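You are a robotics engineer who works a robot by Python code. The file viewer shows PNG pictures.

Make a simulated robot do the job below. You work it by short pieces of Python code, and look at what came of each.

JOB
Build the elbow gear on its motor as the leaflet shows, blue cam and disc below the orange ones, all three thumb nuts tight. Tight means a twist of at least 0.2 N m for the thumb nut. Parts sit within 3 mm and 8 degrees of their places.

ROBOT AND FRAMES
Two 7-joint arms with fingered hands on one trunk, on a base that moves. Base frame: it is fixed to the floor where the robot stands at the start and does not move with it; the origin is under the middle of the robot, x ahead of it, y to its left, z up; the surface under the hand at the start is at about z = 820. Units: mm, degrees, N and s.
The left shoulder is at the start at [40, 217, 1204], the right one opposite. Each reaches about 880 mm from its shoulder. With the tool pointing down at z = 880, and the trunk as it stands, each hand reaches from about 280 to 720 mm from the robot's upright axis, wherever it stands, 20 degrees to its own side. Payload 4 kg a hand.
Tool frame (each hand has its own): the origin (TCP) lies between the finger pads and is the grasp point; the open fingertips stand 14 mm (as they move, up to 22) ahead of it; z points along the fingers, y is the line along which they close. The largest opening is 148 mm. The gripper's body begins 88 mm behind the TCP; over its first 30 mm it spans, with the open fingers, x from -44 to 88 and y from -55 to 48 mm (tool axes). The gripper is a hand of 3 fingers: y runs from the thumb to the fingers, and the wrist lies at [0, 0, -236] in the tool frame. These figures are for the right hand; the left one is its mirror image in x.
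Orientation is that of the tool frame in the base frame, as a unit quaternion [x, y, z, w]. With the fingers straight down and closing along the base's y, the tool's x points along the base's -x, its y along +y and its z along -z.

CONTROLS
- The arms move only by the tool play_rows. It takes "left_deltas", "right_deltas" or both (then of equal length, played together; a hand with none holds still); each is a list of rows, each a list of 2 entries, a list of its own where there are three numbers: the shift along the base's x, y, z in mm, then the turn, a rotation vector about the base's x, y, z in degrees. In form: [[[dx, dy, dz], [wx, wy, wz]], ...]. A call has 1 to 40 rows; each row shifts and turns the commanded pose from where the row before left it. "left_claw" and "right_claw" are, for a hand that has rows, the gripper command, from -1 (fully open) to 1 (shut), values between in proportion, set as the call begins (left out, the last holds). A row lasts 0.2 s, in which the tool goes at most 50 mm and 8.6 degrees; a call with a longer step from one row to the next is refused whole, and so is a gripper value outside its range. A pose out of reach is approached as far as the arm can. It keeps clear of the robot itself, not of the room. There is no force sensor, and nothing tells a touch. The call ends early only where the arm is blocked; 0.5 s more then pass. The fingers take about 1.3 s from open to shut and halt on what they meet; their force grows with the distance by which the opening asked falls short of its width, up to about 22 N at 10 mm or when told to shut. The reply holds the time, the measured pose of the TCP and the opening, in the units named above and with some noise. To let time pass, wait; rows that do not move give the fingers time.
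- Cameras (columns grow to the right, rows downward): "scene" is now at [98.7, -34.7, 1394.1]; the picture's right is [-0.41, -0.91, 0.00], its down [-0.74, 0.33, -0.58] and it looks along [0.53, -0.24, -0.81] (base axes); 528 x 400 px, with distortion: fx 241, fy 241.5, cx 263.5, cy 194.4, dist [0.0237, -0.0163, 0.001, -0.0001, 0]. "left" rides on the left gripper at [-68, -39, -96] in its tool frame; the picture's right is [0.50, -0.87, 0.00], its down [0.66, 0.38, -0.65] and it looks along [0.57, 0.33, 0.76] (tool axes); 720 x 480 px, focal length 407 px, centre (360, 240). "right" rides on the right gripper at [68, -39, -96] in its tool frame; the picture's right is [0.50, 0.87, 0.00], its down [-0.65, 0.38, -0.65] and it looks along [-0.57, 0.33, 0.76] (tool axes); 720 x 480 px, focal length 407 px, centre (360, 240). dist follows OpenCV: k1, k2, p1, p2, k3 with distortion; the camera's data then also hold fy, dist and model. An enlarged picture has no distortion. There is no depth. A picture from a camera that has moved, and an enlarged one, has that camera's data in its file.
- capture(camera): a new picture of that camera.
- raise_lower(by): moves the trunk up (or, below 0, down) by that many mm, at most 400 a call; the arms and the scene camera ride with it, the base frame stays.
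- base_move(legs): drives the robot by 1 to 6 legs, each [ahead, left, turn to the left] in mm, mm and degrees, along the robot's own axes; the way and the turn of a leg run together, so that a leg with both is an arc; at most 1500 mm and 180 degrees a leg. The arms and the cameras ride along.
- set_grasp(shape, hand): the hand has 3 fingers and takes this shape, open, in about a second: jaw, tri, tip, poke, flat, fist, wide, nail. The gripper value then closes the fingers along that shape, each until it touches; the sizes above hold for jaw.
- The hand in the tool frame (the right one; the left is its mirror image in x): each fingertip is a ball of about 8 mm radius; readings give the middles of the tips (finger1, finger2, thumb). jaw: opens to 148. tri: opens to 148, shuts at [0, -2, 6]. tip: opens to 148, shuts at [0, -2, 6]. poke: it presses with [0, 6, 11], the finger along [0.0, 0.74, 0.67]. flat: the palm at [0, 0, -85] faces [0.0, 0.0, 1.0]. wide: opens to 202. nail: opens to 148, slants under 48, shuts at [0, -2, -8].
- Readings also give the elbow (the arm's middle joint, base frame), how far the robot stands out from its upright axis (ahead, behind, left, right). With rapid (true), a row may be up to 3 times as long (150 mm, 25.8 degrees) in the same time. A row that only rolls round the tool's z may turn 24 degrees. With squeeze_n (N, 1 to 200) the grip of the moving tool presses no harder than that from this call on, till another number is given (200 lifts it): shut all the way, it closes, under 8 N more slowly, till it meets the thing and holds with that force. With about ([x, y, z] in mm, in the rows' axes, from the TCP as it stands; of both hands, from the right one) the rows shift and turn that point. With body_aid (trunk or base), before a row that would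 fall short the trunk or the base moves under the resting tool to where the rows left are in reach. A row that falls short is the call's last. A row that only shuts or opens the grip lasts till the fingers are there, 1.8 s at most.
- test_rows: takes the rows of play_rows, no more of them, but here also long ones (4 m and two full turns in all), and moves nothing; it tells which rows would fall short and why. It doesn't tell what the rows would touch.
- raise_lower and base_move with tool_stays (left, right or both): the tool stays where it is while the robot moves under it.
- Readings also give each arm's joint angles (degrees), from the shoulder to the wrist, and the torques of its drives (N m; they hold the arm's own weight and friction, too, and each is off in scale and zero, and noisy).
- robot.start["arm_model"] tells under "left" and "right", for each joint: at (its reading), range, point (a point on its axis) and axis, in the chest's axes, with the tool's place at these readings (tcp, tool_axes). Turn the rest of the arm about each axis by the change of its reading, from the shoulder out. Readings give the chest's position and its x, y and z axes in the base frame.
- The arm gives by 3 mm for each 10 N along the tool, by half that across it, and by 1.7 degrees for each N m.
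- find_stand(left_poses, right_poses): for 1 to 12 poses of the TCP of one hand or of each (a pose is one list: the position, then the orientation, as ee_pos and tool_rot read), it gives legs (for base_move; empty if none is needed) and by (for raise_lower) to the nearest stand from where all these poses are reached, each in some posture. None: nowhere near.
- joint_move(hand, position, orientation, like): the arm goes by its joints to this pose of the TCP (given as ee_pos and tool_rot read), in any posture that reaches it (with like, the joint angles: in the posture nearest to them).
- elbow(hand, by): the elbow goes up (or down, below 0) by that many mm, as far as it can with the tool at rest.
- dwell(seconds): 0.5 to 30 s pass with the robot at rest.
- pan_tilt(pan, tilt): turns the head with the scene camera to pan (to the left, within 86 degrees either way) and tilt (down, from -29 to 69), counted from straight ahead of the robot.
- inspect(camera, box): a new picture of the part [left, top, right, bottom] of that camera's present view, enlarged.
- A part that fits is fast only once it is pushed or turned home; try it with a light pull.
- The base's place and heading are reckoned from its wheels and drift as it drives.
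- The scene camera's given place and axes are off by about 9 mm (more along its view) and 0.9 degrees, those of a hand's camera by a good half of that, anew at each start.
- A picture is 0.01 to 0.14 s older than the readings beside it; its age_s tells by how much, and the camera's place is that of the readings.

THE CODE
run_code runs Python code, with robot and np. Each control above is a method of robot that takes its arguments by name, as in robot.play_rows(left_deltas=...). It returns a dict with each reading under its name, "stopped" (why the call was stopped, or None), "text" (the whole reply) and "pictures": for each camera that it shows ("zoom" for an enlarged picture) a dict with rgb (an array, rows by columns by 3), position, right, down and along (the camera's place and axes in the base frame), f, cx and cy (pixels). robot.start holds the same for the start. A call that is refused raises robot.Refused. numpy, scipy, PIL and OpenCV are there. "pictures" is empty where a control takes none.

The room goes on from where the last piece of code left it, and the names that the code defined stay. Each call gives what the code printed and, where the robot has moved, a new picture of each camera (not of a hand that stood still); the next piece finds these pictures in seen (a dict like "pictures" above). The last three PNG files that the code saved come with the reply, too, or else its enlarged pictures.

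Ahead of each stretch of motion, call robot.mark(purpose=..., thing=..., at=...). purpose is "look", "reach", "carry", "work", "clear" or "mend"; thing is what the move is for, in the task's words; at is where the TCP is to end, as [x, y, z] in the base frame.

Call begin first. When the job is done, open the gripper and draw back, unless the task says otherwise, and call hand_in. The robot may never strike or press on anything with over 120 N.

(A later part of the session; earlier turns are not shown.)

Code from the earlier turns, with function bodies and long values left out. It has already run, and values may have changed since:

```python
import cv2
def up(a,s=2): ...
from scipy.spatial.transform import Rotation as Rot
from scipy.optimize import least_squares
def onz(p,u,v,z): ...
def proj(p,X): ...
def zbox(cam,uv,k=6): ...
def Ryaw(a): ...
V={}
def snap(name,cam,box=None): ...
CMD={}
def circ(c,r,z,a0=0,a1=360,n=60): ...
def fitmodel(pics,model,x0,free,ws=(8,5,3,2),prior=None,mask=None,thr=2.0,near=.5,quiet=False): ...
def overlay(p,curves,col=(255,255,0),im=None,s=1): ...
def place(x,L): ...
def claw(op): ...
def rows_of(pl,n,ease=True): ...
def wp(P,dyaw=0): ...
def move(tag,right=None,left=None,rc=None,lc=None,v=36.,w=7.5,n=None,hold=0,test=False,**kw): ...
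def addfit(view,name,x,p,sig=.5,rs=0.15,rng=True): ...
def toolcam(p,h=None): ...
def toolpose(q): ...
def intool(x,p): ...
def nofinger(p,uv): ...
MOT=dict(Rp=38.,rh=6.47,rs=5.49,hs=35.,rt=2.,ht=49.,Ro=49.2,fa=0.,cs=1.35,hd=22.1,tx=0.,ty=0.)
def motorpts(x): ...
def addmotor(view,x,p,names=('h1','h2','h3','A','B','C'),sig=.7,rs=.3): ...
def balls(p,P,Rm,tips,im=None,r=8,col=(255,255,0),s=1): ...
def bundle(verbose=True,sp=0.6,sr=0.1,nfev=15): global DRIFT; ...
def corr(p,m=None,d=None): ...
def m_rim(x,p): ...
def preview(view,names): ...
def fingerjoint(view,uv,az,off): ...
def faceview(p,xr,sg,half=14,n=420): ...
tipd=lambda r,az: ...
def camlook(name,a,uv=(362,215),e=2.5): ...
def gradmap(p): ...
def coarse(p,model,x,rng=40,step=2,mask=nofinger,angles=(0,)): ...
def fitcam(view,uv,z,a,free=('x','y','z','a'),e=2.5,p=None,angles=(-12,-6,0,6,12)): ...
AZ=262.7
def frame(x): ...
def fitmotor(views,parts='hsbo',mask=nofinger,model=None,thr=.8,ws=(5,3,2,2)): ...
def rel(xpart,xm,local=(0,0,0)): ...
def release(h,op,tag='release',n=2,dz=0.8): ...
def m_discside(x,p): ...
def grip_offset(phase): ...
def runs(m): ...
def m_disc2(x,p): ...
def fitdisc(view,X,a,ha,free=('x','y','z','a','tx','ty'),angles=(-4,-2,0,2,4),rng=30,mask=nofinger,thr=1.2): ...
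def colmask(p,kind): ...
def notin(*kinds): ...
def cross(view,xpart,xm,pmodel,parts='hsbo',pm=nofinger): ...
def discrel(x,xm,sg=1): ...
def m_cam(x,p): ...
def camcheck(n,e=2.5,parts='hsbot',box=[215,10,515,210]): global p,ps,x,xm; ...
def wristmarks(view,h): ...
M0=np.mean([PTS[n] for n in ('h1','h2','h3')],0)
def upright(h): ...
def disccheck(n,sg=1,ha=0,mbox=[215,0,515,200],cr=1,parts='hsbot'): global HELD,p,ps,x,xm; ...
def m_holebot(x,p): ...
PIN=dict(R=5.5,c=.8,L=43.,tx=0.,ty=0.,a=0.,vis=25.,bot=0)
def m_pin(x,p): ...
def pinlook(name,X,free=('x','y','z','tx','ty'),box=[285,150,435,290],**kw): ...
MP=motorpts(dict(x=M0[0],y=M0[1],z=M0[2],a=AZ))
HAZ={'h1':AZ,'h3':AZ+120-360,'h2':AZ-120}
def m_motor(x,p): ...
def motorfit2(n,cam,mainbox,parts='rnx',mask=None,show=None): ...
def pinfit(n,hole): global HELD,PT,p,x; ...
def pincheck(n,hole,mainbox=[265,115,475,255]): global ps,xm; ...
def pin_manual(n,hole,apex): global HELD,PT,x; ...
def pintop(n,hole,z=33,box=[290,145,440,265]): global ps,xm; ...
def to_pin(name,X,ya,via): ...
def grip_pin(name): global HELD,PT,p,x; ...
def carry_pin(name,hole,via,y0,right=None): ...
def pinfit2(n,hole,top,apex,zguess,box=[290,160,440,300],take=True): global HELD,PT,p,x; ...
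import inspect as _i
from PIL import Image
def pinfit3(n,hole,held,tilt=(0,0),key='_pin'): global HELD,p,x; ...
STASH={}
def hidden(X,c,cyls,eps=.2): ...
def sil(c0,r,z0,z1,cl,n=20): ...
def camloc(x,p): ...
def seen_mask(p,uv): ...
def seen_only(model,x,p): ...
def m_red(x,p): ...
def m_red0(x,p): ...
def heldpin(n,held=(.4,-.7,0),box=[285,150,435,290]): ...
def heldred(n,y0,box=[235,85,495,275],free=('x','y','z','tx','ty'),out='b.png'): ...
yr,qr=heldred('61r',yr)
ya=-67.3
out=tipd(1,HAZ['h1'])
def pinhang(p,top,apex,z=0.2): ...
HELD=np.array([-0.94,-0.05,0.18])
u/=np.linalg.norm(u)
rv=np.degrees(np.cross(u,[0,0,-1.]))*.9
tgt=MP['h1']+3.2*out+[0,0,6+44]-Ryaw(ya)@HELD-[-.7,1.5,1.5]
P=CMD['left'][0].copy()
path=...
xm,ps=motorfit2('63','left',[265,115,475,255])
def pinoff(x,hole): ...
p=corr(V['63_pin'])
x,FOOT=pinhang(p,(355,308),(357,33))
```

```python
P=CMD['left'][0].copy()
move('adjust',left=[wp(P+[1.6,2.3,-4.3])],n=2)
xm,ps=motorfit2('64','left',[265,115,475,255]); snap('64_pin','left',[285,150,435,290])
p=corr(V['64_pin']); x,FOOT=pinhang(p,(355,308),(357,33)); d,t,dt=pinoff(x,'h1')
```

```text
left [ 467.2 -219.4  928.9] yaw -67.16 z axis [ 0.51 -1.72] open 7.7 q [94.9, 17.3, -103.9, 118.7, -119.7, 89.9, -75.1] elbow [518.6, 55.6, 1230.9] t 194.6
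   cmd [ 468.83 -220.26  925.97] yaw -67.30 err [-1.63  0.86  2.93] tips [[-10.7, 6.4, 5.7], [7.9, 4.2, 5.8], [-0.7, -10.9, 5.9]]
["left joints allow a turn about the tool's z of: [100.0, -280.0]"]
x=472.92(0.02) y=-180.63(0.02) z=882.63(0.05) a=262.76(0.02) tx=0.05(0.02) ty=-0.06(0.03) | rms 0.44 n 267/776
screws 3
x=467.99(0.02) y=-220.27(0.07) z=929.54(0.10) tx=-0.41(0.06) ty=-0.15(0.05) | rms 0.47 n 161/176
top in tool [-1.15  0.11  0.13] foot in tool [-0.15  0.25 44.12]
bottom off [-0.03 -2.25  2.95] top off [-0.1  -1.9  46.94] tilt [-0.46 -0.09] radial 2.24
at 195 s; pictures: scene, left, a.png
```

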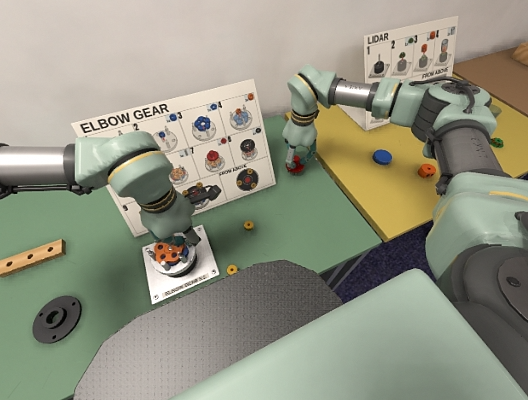

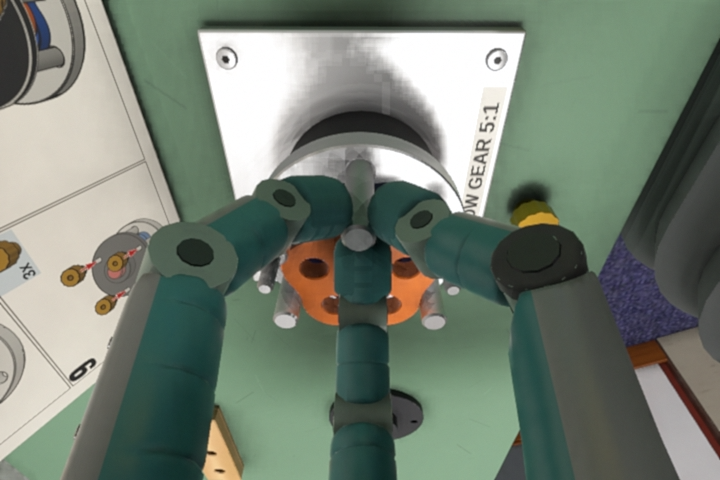

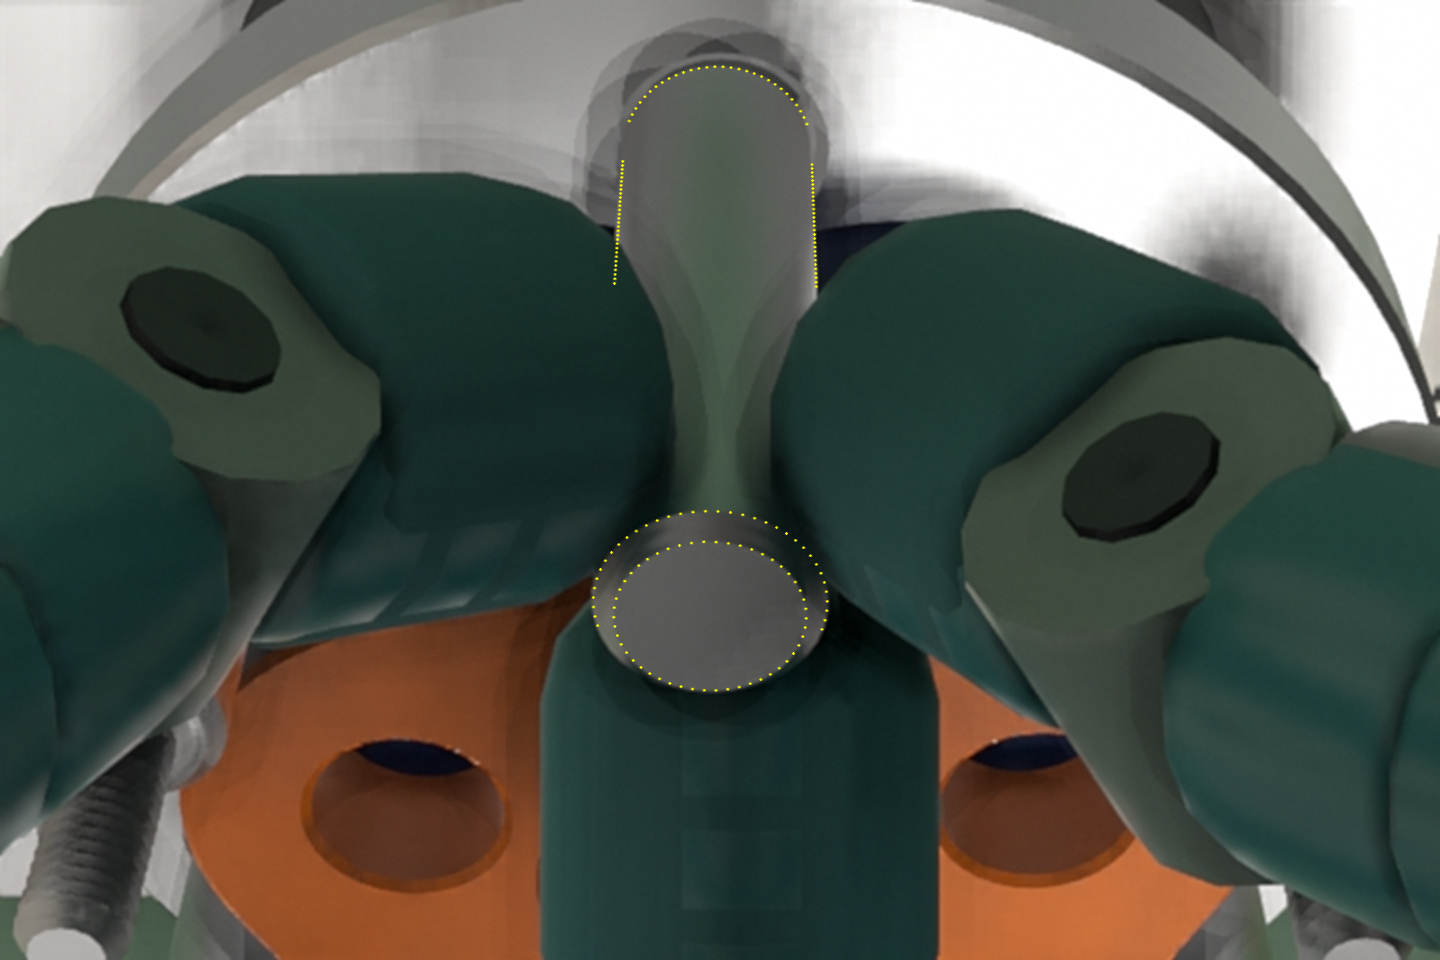

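```python
P=CMD['left'][0].copy()
move('insert pin3',left=[wp(P+[0,2.1,-1.0]),wp(P+[0,2.1,-8.6])],v=2.6)
xm,ps=motorfit2('65','left',[265,115,475,255]); snap('65_pin','left',[285,150,435,290]); p=corr(V['65_pin'])
Pt,Rt=toolpose(p); print('TCP above plate',Pt[2]-xm['z'])
Image.fromarray(up(p['rgb'],2)).save('a.png')
```

```text
left [ 466.3 -218.4  920.1] yaw -67.16 z axis [ 0.48 -1.56] open 6.7 q [94.1, 17.5, -104.6, 118.4, -120.5, 89.3, -75.0] elbow [516.7, 56.6, 1221.6] t 196.2
   cmd [ 468.83 -218.16  917.37] yaw -67.30 err [-2.53 -0.24  2.73] tips [[-10.7, 6.4, 5.7], [7.9, 4.2, 5.8], [-0.7, -10.9, 5.9]]
["left joints allow a turn about the tool's z of: [100.0, -280.0]"]
x=472.52(0.02) y=-181.16(0.03) z=882.10(0.09) a=262.77(0.02) tx=-0.02(0.04) ty=-0.03(0.03) | rms 0.40 n 230/632
screws 2
TCP above plate 39.04827487021328
at 196 s; pictures: scene, left, a.png
```

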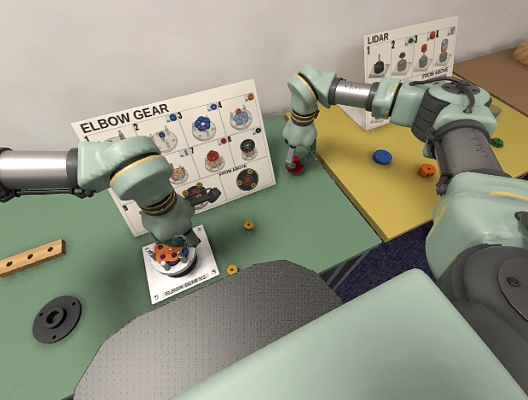

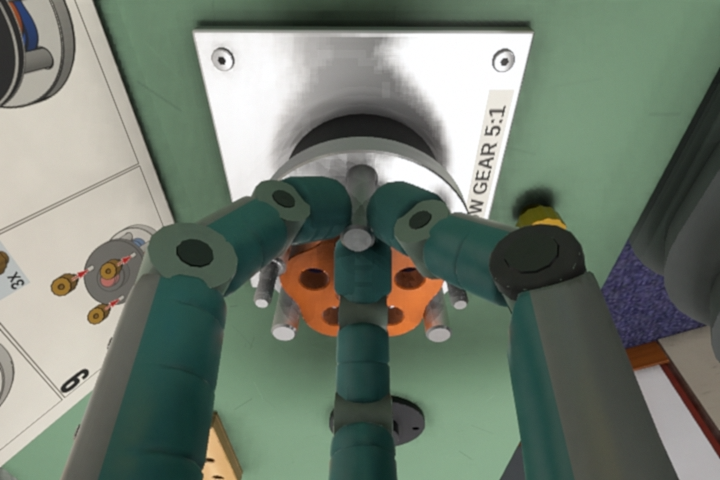

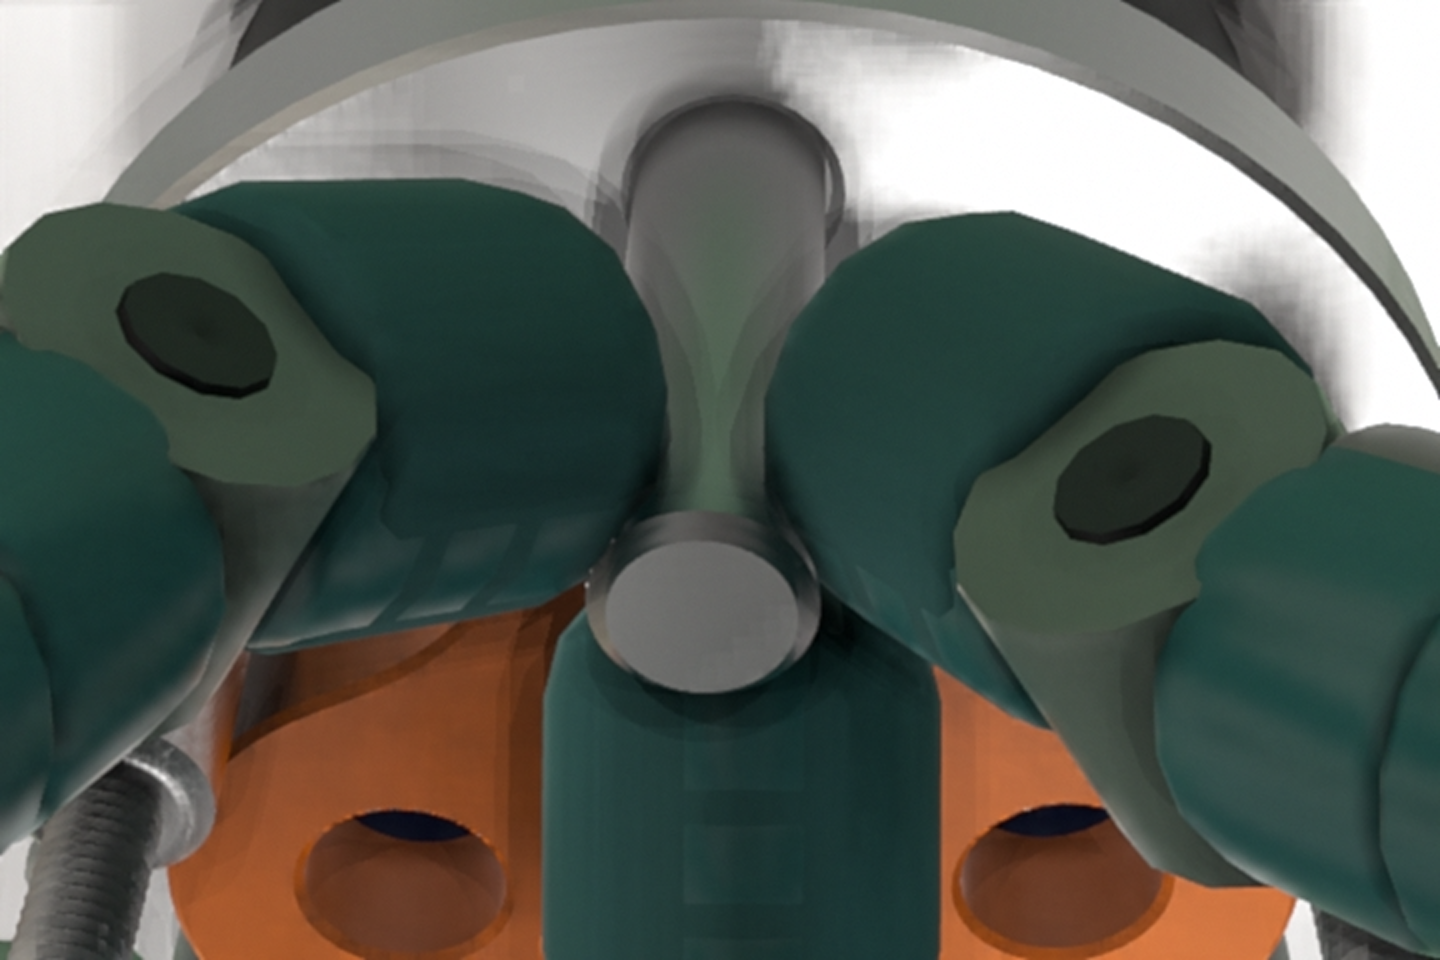

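```python
robot.mark(purpose='clear',thing='pin',at=list(CMD['left'][0]))
release('left',24,dz=0.3)
y,p=pintop('66','h1')
Image.fromarray(snap('66_cov','left',[310,370,450,463])['rgb']).save('b.png')
Image.fromarray(snap('66s_cov','scene',zbox('scene',(56,318)))['rgb']).save('c.png')
```

```text
left [ 467.8 -216.6  920. ] yaw -67.16 z axis [ 0.51 -1.72] open 25.0 q [94.1, 17.6, -104.6, 118.6, -120.6, 89.3, -75.0] elbow [516.7, 56.6, 1221.6] t 197.6
   cmd [ 468.83 -218.16  917.67] yaw -67.30 err [-1.03  1.56  2.33] tips [[-17.5, 10.3, 6.5], [18.2, 9.9, 5.5], [0.6, -19.9, 6.1]]
["left joints allow a turn about the tool's z of: [100.0, -280.0]"]
x=471.71(0.04) y=-179.50(0.03) z=883.53(0.05) a=262.66(0.02) tx=-0.14(0.02) ty=-0.06(0.03) | rms 0.58 n 156/920
screws 4
x=466.93(0.05) y=-217.21(0.19) z=915.46(0.26) | rms 0.67 n 51/86
pin top above plate [ 0.08 -0.02 31.84]
at 198 s; pictures: scene, left, a.png, b.png, c.png
```

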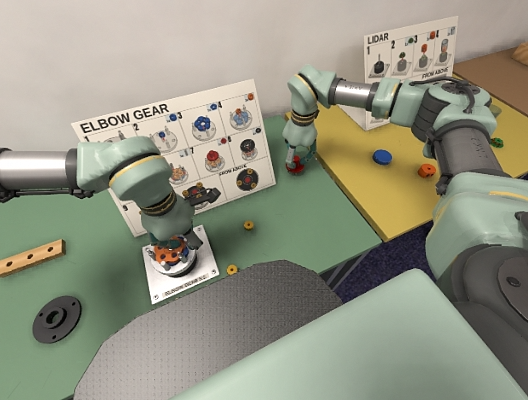

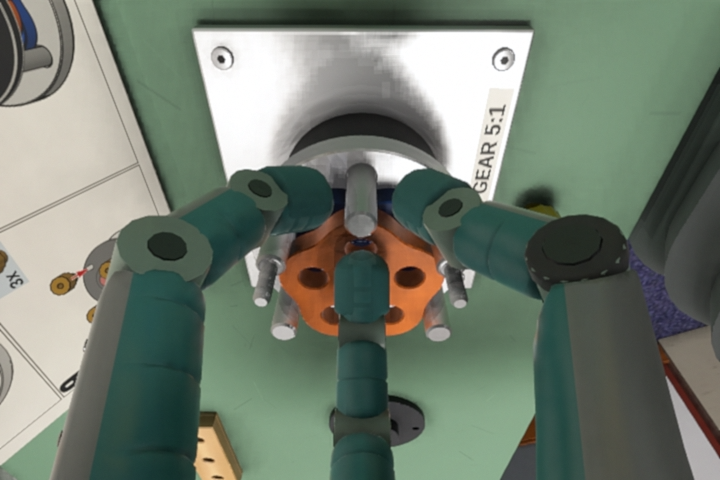

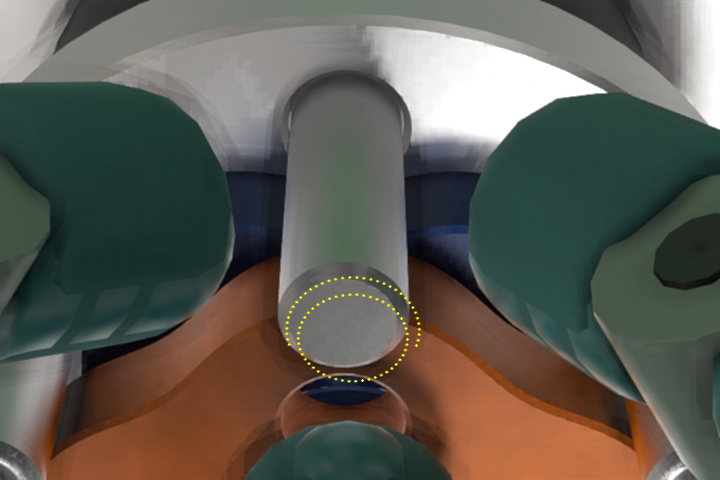

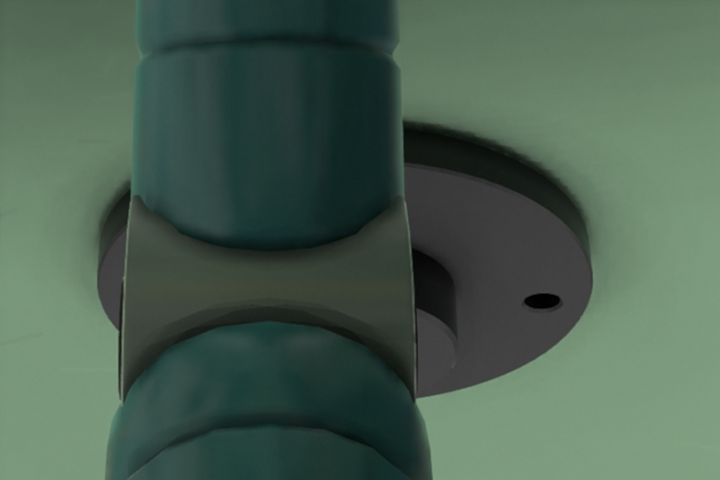

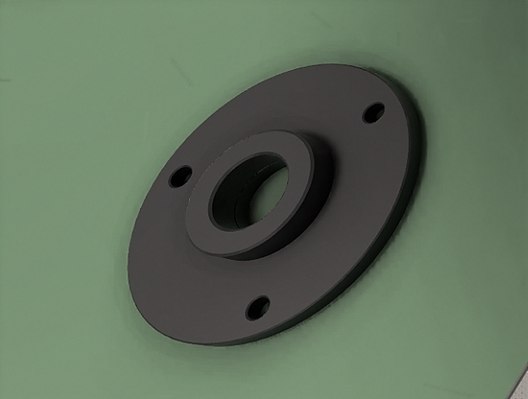

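```python
ps=[corr(V[k]) for k in ['66_main','66_s0','66_s1','66_s2','66_s3']]
Image.fromarray(np.vstack([np.hstack([cv2.resize(overlay(q,m_motor(xm,q)),(480,320)) for q in ps[:3]]),np.hstack([cv2.resize(overlay(q,m_motor(xm,q)),(480,320)) for q in ps[2:]])])).save('a.png')
ims=[cv2.resize(V[k]['rgb'],(720,480)) for k in ['3l_cover','1l_cover','0l_cover','0r_cover']]
Image.fromarray(np.vstack([np.hstack(ims[:2]),np.hstack(ims[2:])])).save('b.png')
for k in ['3l_cover','1l_cover','0l_cover','0r_cover']: print(k,V[k]['position'],V[k]['f'])
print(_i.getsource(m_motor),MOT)
```

```text
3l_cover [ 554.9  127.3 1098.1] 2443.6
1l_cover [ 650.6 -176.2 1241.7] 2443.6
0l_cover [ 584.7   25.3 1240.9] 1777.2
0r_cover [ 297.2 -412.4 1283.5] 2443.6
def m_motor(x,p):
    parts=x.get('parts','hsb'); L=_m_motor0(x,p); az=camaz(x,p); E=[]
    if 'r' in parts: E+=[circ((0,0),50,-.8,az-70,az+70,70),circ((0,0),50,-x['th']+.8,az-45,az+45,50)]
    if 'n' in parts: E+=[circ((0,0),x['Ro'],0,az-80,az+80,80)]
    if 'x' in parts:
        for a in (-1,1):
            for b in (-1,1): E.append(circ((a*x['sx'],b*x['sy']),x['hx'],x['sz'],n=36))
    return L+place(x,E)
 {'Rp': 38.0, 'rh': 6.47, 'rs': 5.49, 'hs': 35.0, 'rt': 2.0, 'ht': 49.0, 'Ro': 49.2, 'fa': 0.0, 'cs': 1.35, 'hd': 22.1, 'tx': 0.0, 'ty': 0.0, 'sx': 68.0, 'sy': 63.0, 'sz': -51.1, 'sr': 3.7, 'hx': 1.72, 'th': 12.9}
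at 198 s; pictures: a.png, b.png
```

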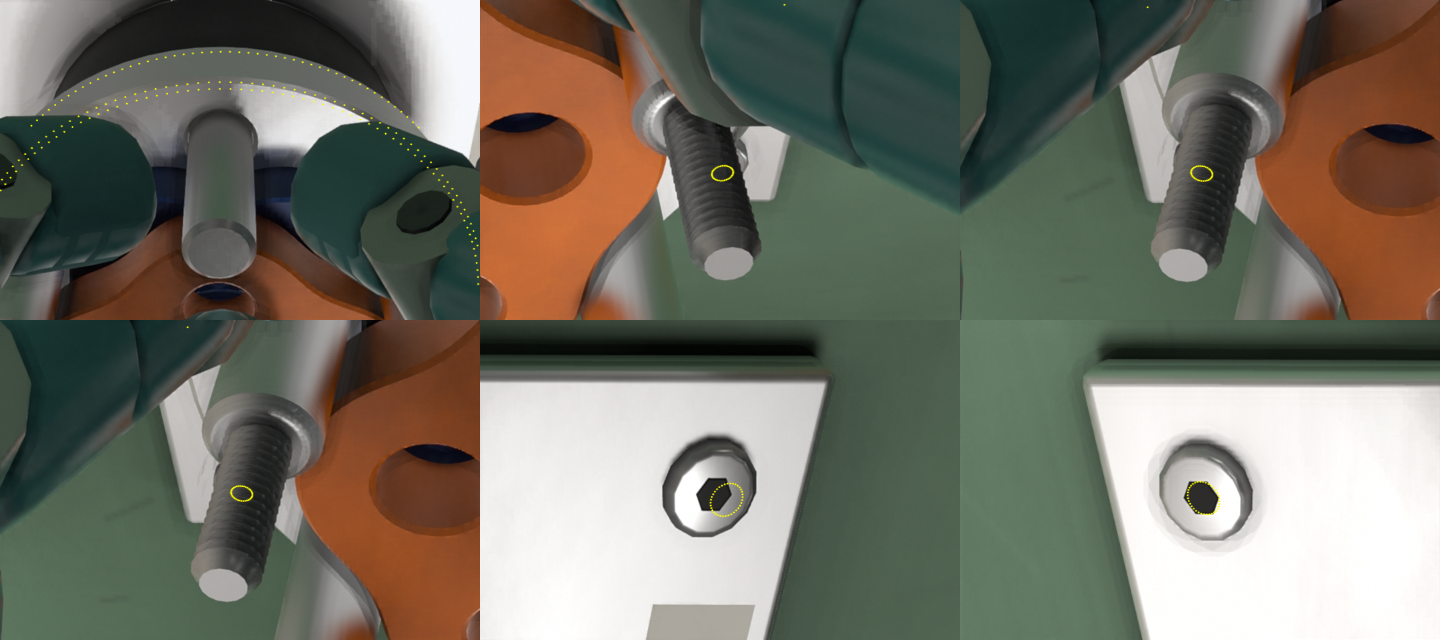

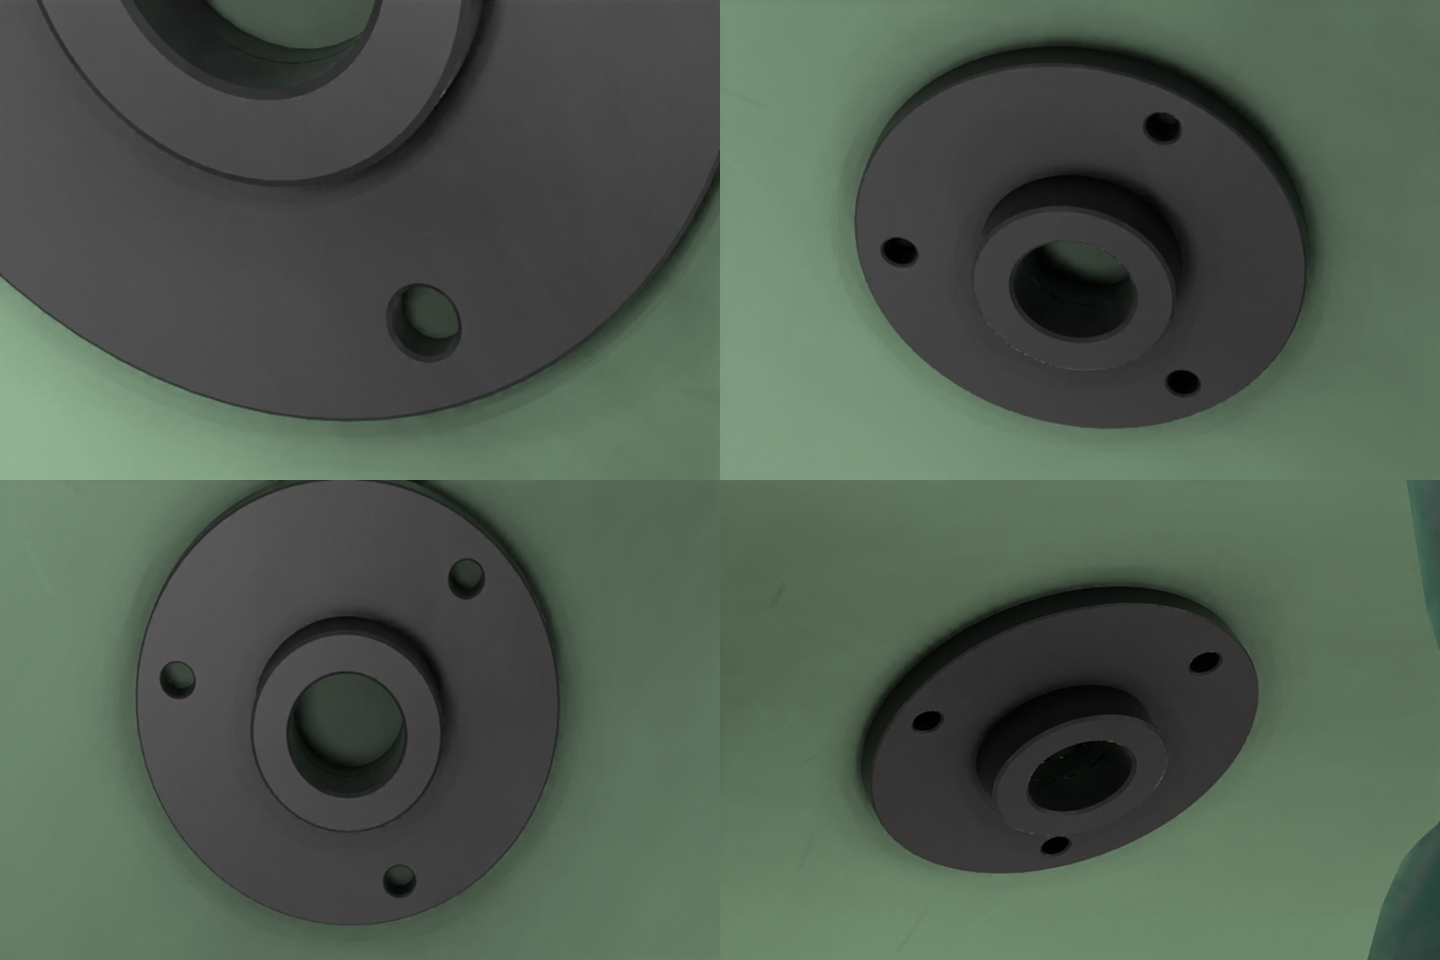

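```python
src=_i.getsource(motorfit2).replace("def motorfit2(n,cam,mainbox,parts='rnx',mask=None,show=None):","def motorfit2(n,cam,mainbox,parts='rnx',mask=None,show=None,maxaz=105):").replace("if 6<uv[0]<714","if abs((np.degrees(np.arctan2(*(c[0]-M0)[1::-1])-np.arctan2(*(q['position']-M0)[1::-1]))+180)%360-180)<maxaz and 6<uv[0]<714")
exec(src); SRC={'motorfit2':src}
y,p=pintop('67','h1')
COV=dict(x=491,y=91,z=838,a=48,rb=21,cb=.8,hb=12,rc=48,tc=6,cc=.6,ri=13.3,Rh=38,rh=4.1,tx=0,ty=0)
def m_cov(x,p):
    cl,az=camloc(x,p); zf=-x['hb']; zb=zf-x['tc']
    L=[circ((0,0),x['rb']-x['cb'],0,n=70),circ((0,0),x['ri'],0,n=60),circ((0,0),x['rb'],zf,az-70,az+70,30)]
    L+=[circ((0,0),x['rc']-x['cc'],zf,az-80,az+80,70),circ((0,0),x['rc']-x['cc']*.5,zf-x['cc']*.5,az+85,az+275,80),circ((0,0),x['rc'],zb+.6,az-60,az+60,50)]
    L+=[circ(x['Rh']*tipd(1,120*k)[:2],x['rh'],zf,n=30) for k in range(3)]
    STASH['last']=(L,cl,[(0,0,x['rb'],zf,-x['cb']-.1)]); return place(x,L)
def m_cov0(x,p): return m_cov(dict(x,z=820+x['hb']+x['tc']),p)
ims=[];outs=[]
for k in ['1l_cover','0l_cover','0r_cover','66s_cov']:
    p=corr(V[k]); y=coarse(p,m_cov0,COV,rng=40,mask=None)
    y=fitmodel([p],m_cov0,y,['x','y','a','rb','rc','hb'],ws=(12,8,6),mask=seen_mask,thr=1,quiet=True,prior=dict(hb=(12,2)))
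    y=fitmodel([p],m_cov0,y,['x','y','a','rb','rc','hb','tc','ri','rh','Rh'],ws=(5,4,3,2),mask=seen_mask,thr=.8,prior=dict(hb=(12,2),tc=(6,2)))
    outs.append(y); ims.append(cv2.resize(overlay(p,seen_only(m_cov0,y,p)),(720,480)))
Image.fromarray(np.vstack([np.hstack(ims[:2]),np.hstack(ims[2:])])).save('b.png')
```

```text
x=472.42(0.03) y=-179.57(0.04) z=881.59(0.09) a=262.79(0.02) tx=0.03(0.04) ty=-0.04(0.04) | rms 0.40 n 183/632
screws 2
x=467.74(0.02) y=-217.20(0.12) z=913.16(0.17) | rms 0.32 n 88/86
pin top above plate [ 0.09  0.06 31.6 ]
x=490.15(0.04) y=91.28(0.06) a=47.79(0.07) rb=21.06(0.03) rc=47.23(0.03) hb=12.00(0.06) tc=7.41(0.09) ri=13.16(0.03) rh=3.80(0.03) Rh=38.10(0.04) | rms 0.35 n 446/450
x=489.71(0.11) y=91.25(0.08) a=47.87(0.06) rb=21.13(0.03) rc=47.45(0.06) hb=11.68(0.12) tc=5.46(0.47) ri=13.21(0.03) rh=3.91(0.03) Rh=38.20(0.06) | rms 0.32 n 424/450
x=490.57(0.04) y=91.62(0.08) a=47.91(0.07) rb=21.95(0.04) rc=47.65(0.04) hb=11.80(0.05) tc=6.41(0.08) ri=12.27(0.04) rh=3.33(0.04) Rh=38.09(0.05) | rms 0.34 n 445/450
x=490.51(0.07) y=91.55(0.08) a=47.95(0.09) rb=21.00(0.04) rc=47.33(0.05) hb=12.55(0.09) tc=6.81(0.15) ri=13.05(0.05) rh=3.47(0.04) Rh=38.01(0.06) | rms 0.38 n 446/450
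at 198 s; pictures: a.png, b.png
```

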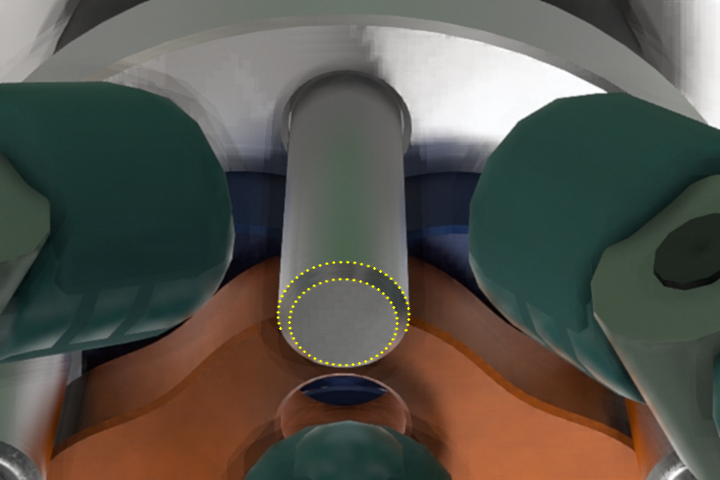

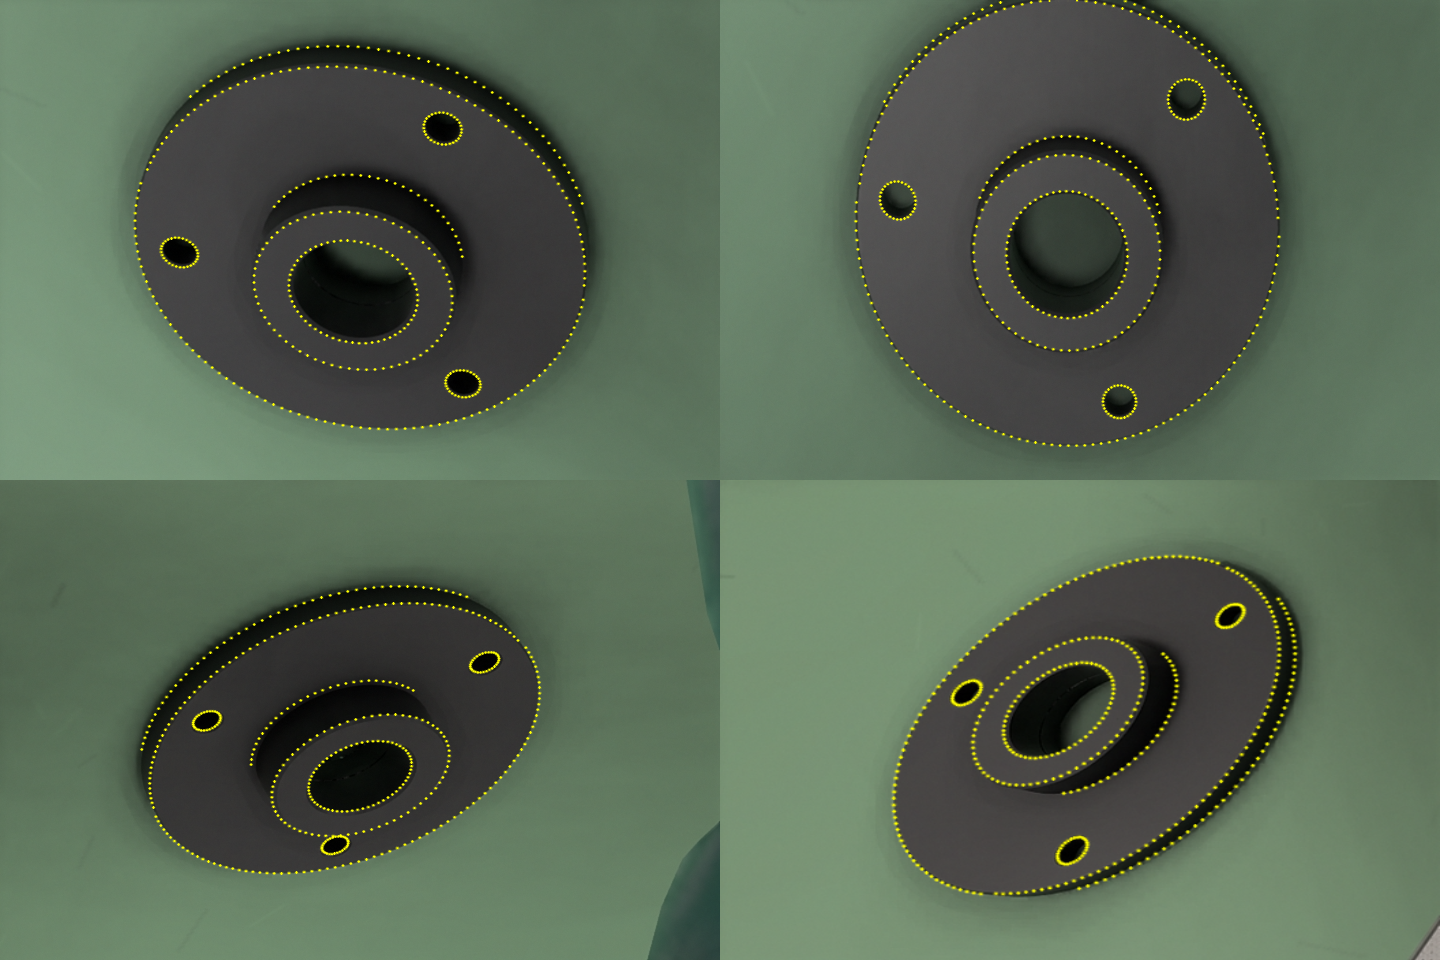

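```python
COV.update(x=490.3,y=91.4,z=838.6,a=47.9,rb=21.05,hb=12,tc=6.6,rc=47.35,ri=13.15,rh=3.85,Rh=38.05)
PL=CMD['left'][0].copy(); PR=CMD['right'][0].copy()
RL=Ryaw(-42.1); rvl=np.degrees(Rot.from_matrix(RL@CMD['left'][1].T).as_rotvec())
TC=np.array([490.3+1,91.4-2,843])
HR=intool(yr,qr); print(HR, rvl)
TRd=M0+[0,0,30+56]-Ryaw(52.7)@HR+[0,-1,1.]; print(TRd)
Lp=[wp([PL[0],PL[1],960]),([480,-100,968],rvl*.5),([TC[0],TC[1]-25,915],rvl*.5),wp([TC[0],TC[1],875]),wp(TC)]
Rp_=[wp(PR+[0,0,25]),wp([540,-585,940],-4),wp([490,-480,985],-12),wp([TRd[0],TRd[1]-40,992],-17.7),wp([TRd[0],TRd[1],987]),wp(TRd)]
move('t',left=Lp,right=Rp_,v=28,w=8,test=True)
robot.mark(purpose='carry',thing='red output',at=list(TRd))
move('lift',left=[wp([PL[0],PL[1],952])],right=[wp(PR+[0,0,22])],n=3,squeeze_n=7)
yr,qr=heldred('68r',dict(yr,z=yr['z']+22))
```

```text
[-0.17  0.28 -8.49] [ 1.67  0.91 25.2 ]
[ 472.2  -182.39  960.1 ]
21 every row is in reach
left fingertips at the last pose, as now bent (base frame): [[510.0, 86.0, 839.0], [484.0, 110.0, 839.0], [477.0, 75.0, 839.0]]
right fingertips at the last pose, as now bent (base frame): [[456.0, -188.0, 952.0], [475.0, -164.0, 952.0], [487.0, -193.0, 952.0]]
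right [ 569.8 -604.9  889.1] yaw 86.44 z axis [-0.16  0.17] open 21.2 q [80.1, 51.5, -88.7, 86.4, -126.6, 99.9, 0.6] elbow [306.9, -703.9, 1163.8] t 199.2
   cmd [ 569.24 -603.87  891.79] yaw 86.40 err [ 0.56 -1.03 -2.69] tips [[14.7, 8.4, 5.3], [-15.8, 8.9, 5.9], [0.1, -17.3, 4.9]]
left [ 468.2 -217.   953.6] yaw -67.16 z axis [ 0.51 -1.72] open 25.0 q [97.7, 17.9, -102.1, 119.2, -116.6, 91.3, -76.3] elbow [515.5, 59.5, 1250.4] t 199.2
   cmd [ 468.83 -218.16  952.  ] yaw -67.30 err [-0.63  1.16  1.6 ] tips [[-17.5, 10.3, 6.5], [18.2, 9.9, 5.5], [0.6, -19.9, 6.1]]
["left joints allow a turn about the tool's z of: [100.0, -280.0]", "right joints allow a turn about the tool's z of: [190.0, -180.0]"]
x=568.14(0.03) y=-605.37(0.05) z=896.07(0.08) tx=0.02(0.07) ty=-0.35(0.06) | rms 0.37 n 251/380
red in tool [-0.38  0.66 -8.86]
at 199 s; pictures: scene, right, left, b.png
```

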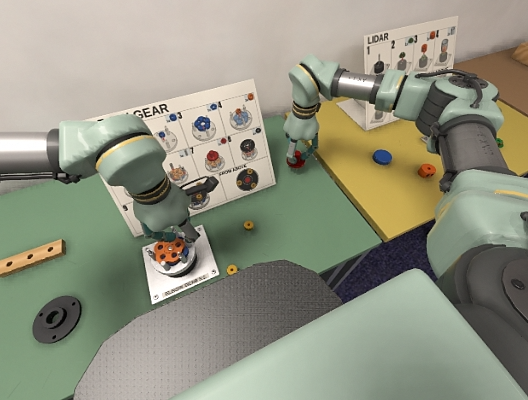

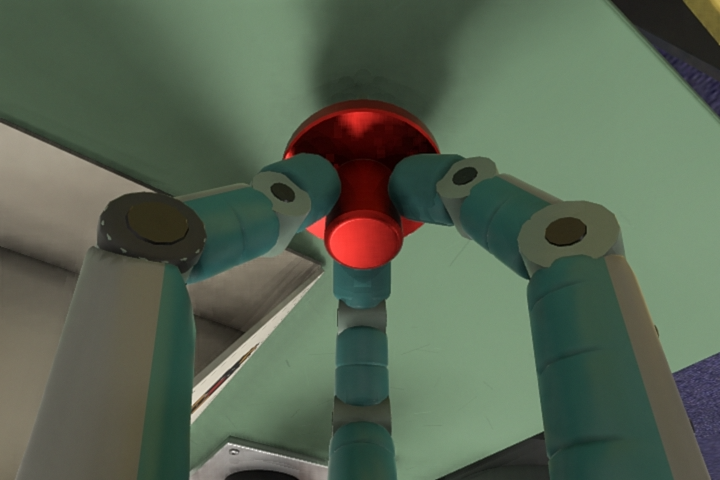

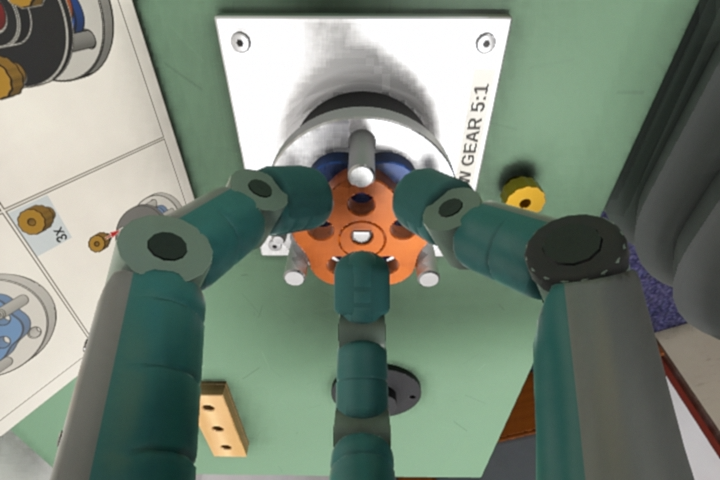

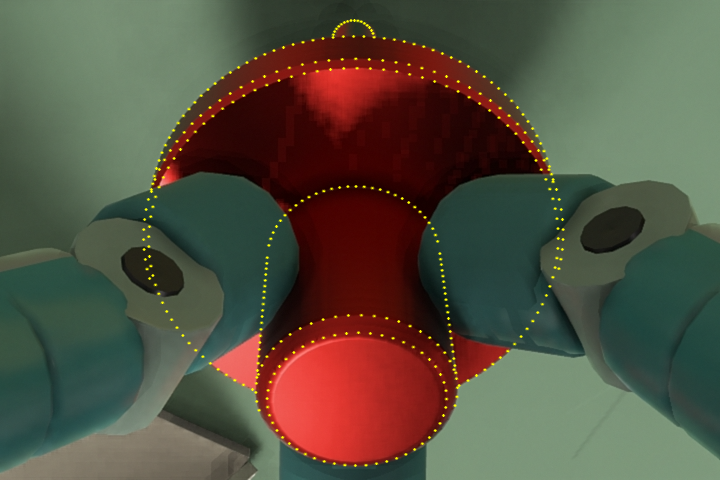

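```python
HR=intool(yr,qr); TRd=M0+[0,0,30+56]+Ryaw(52.7)@np.array([-HR[0],-HR[1],-HR[2]])+[0,-1,2.]; print(TRd)
Lp=[([472,-195,968],rvl*.1),([480,-100,968],rvl*.4),([TC[0],TC[1]-25,915],rvl*.5),wp([TC[0],TC[1],875]),wp(TC)]
Rp_=[wp([545,-590,940],-4),wp([490,-480,985],-12),wp([TRd[0],TRd[1]-40,995],-17.7),wp([TRd[0],TRd[1],989]),wp(TRd)]
move('carry red',left=Lp,right=Rp_,v=27,w=8,lc=claw(62))
xm,ps=motorfit2('69','right',[255,75,475,222])
Pt,Rt=toolpose(ps[0]); X=Pt+Rt@HR
yr,qr=heldred('69r',dict(yr,x=X[0],y=X[1],z=X[2],a=8.4-33.7),box=[260,80,470,275])
print(rel(yr,xm,(0,0,-56)))
Image.fromarray(overlay(ps[0],m_motor(xm,ps[0]))).save('a.png')
Image.fromarray(snap('69s','scene',zbox('scene',(170,245)))['rgb']).save('c.png')
```

```text
[ 472.37 -182.79  960.72]
right [ 471.8 -183.5  959.1] yaw 52.57 z axis [-0.31  0.36] open 20.7 q [80.3, 5.6, -80.6, 107.9, -140.8, 125.3, 87.0] elbow [453.3, -459.1, 1148.0] t 204.8
   cmd [ 472.37 -182.79  960.72] yaw 52.70 err [-0.57 -0.71 -1.62] tips [[14.7, 8.4, 5.3], [-15.3, 8.6, 5.8], [0.1, -17.3, 4.9]]
left [491.   88.6 843.5] yaw -42.20 z axis [-0.02  0.26] open 62.5 q [89.4, 65.3, -115.4, 124.5, -129.5, 82.1, -85.8] elbow [367.1, 316.7, 1190.1] t 204.8
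   cmd [491.3  89.4 843. ] yaw -42.10 err [-0.3 -0.8  0.5] tips [[-34.1, 18.7, 6.8], [33.9, 19.1, 6.2], [-0.1, -39.0, 7.1]]
["left joints allow a turn about the tool's z of: [90.0, -290.0]", "right joints allow a turn about the tool's z of: [100.0, -280.0]"]
x=469.99(0.63) y=-181.21(1.48) z=882.16(2.27) a=262.71(0.12) tx=0.01(0.12) ty=0.01(0.11) | rms 0.45 n 28/344
screws 0
x=470.70(0.03) y=-182.85(0.09) z=966.32(0.13) tx=-1.03(0.12) ty=0.03(0.07) | rms 0.44 n 248/380
red in tool [-0.68  0.74 -8.41]
(array([ 0.68, -2.65, 28.17]), np.float64(334.6876495082845), array([-1.04,  0.03]))
at 205 s; pictures: scene, right, left, b.png, a.png, c.png
```

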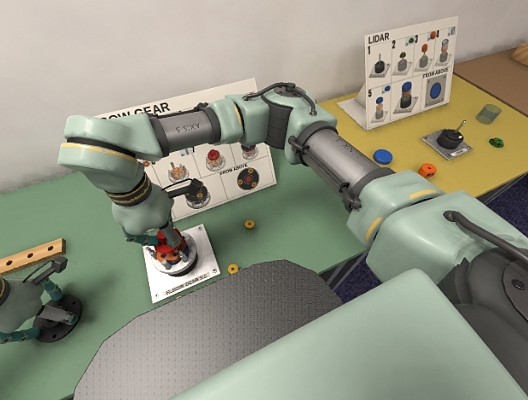

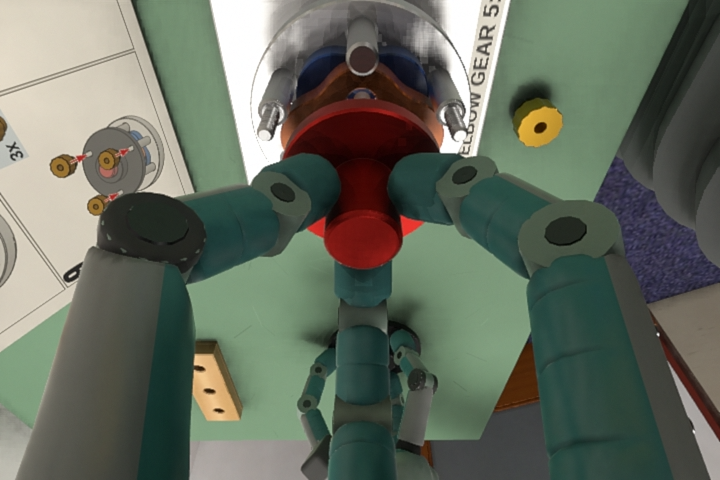

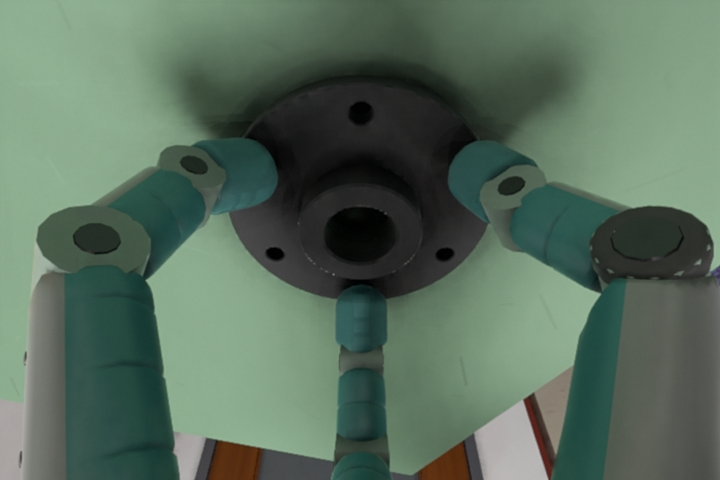

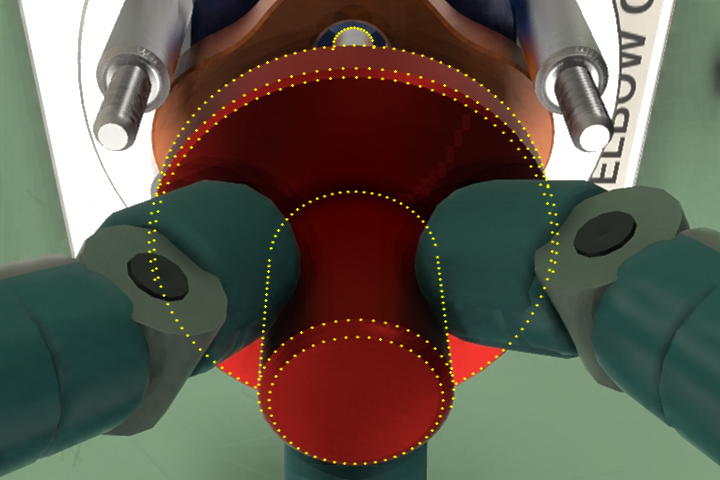

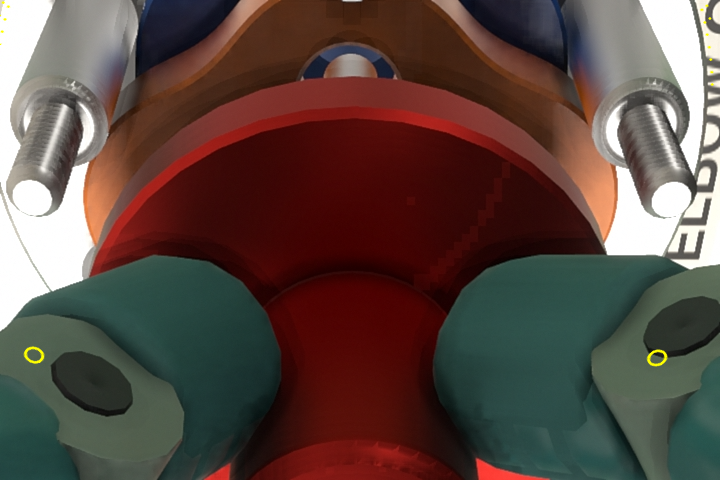

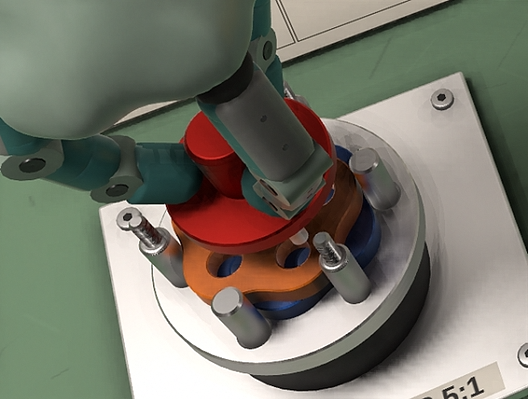

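```python
snap('69_top','right',[240,0,490,166]); p=corr(V['69_top'])
y=dict(MOT,x=M0[0],y=M0[1],z=M0[2],a=AZ,parts='nt')
Image.fromarray(overlay(p,m_motor(dict(y,parts='ntsb'),p),s=2)).save('a.png')
```

```text
at 205 s; pictures: a.png
```

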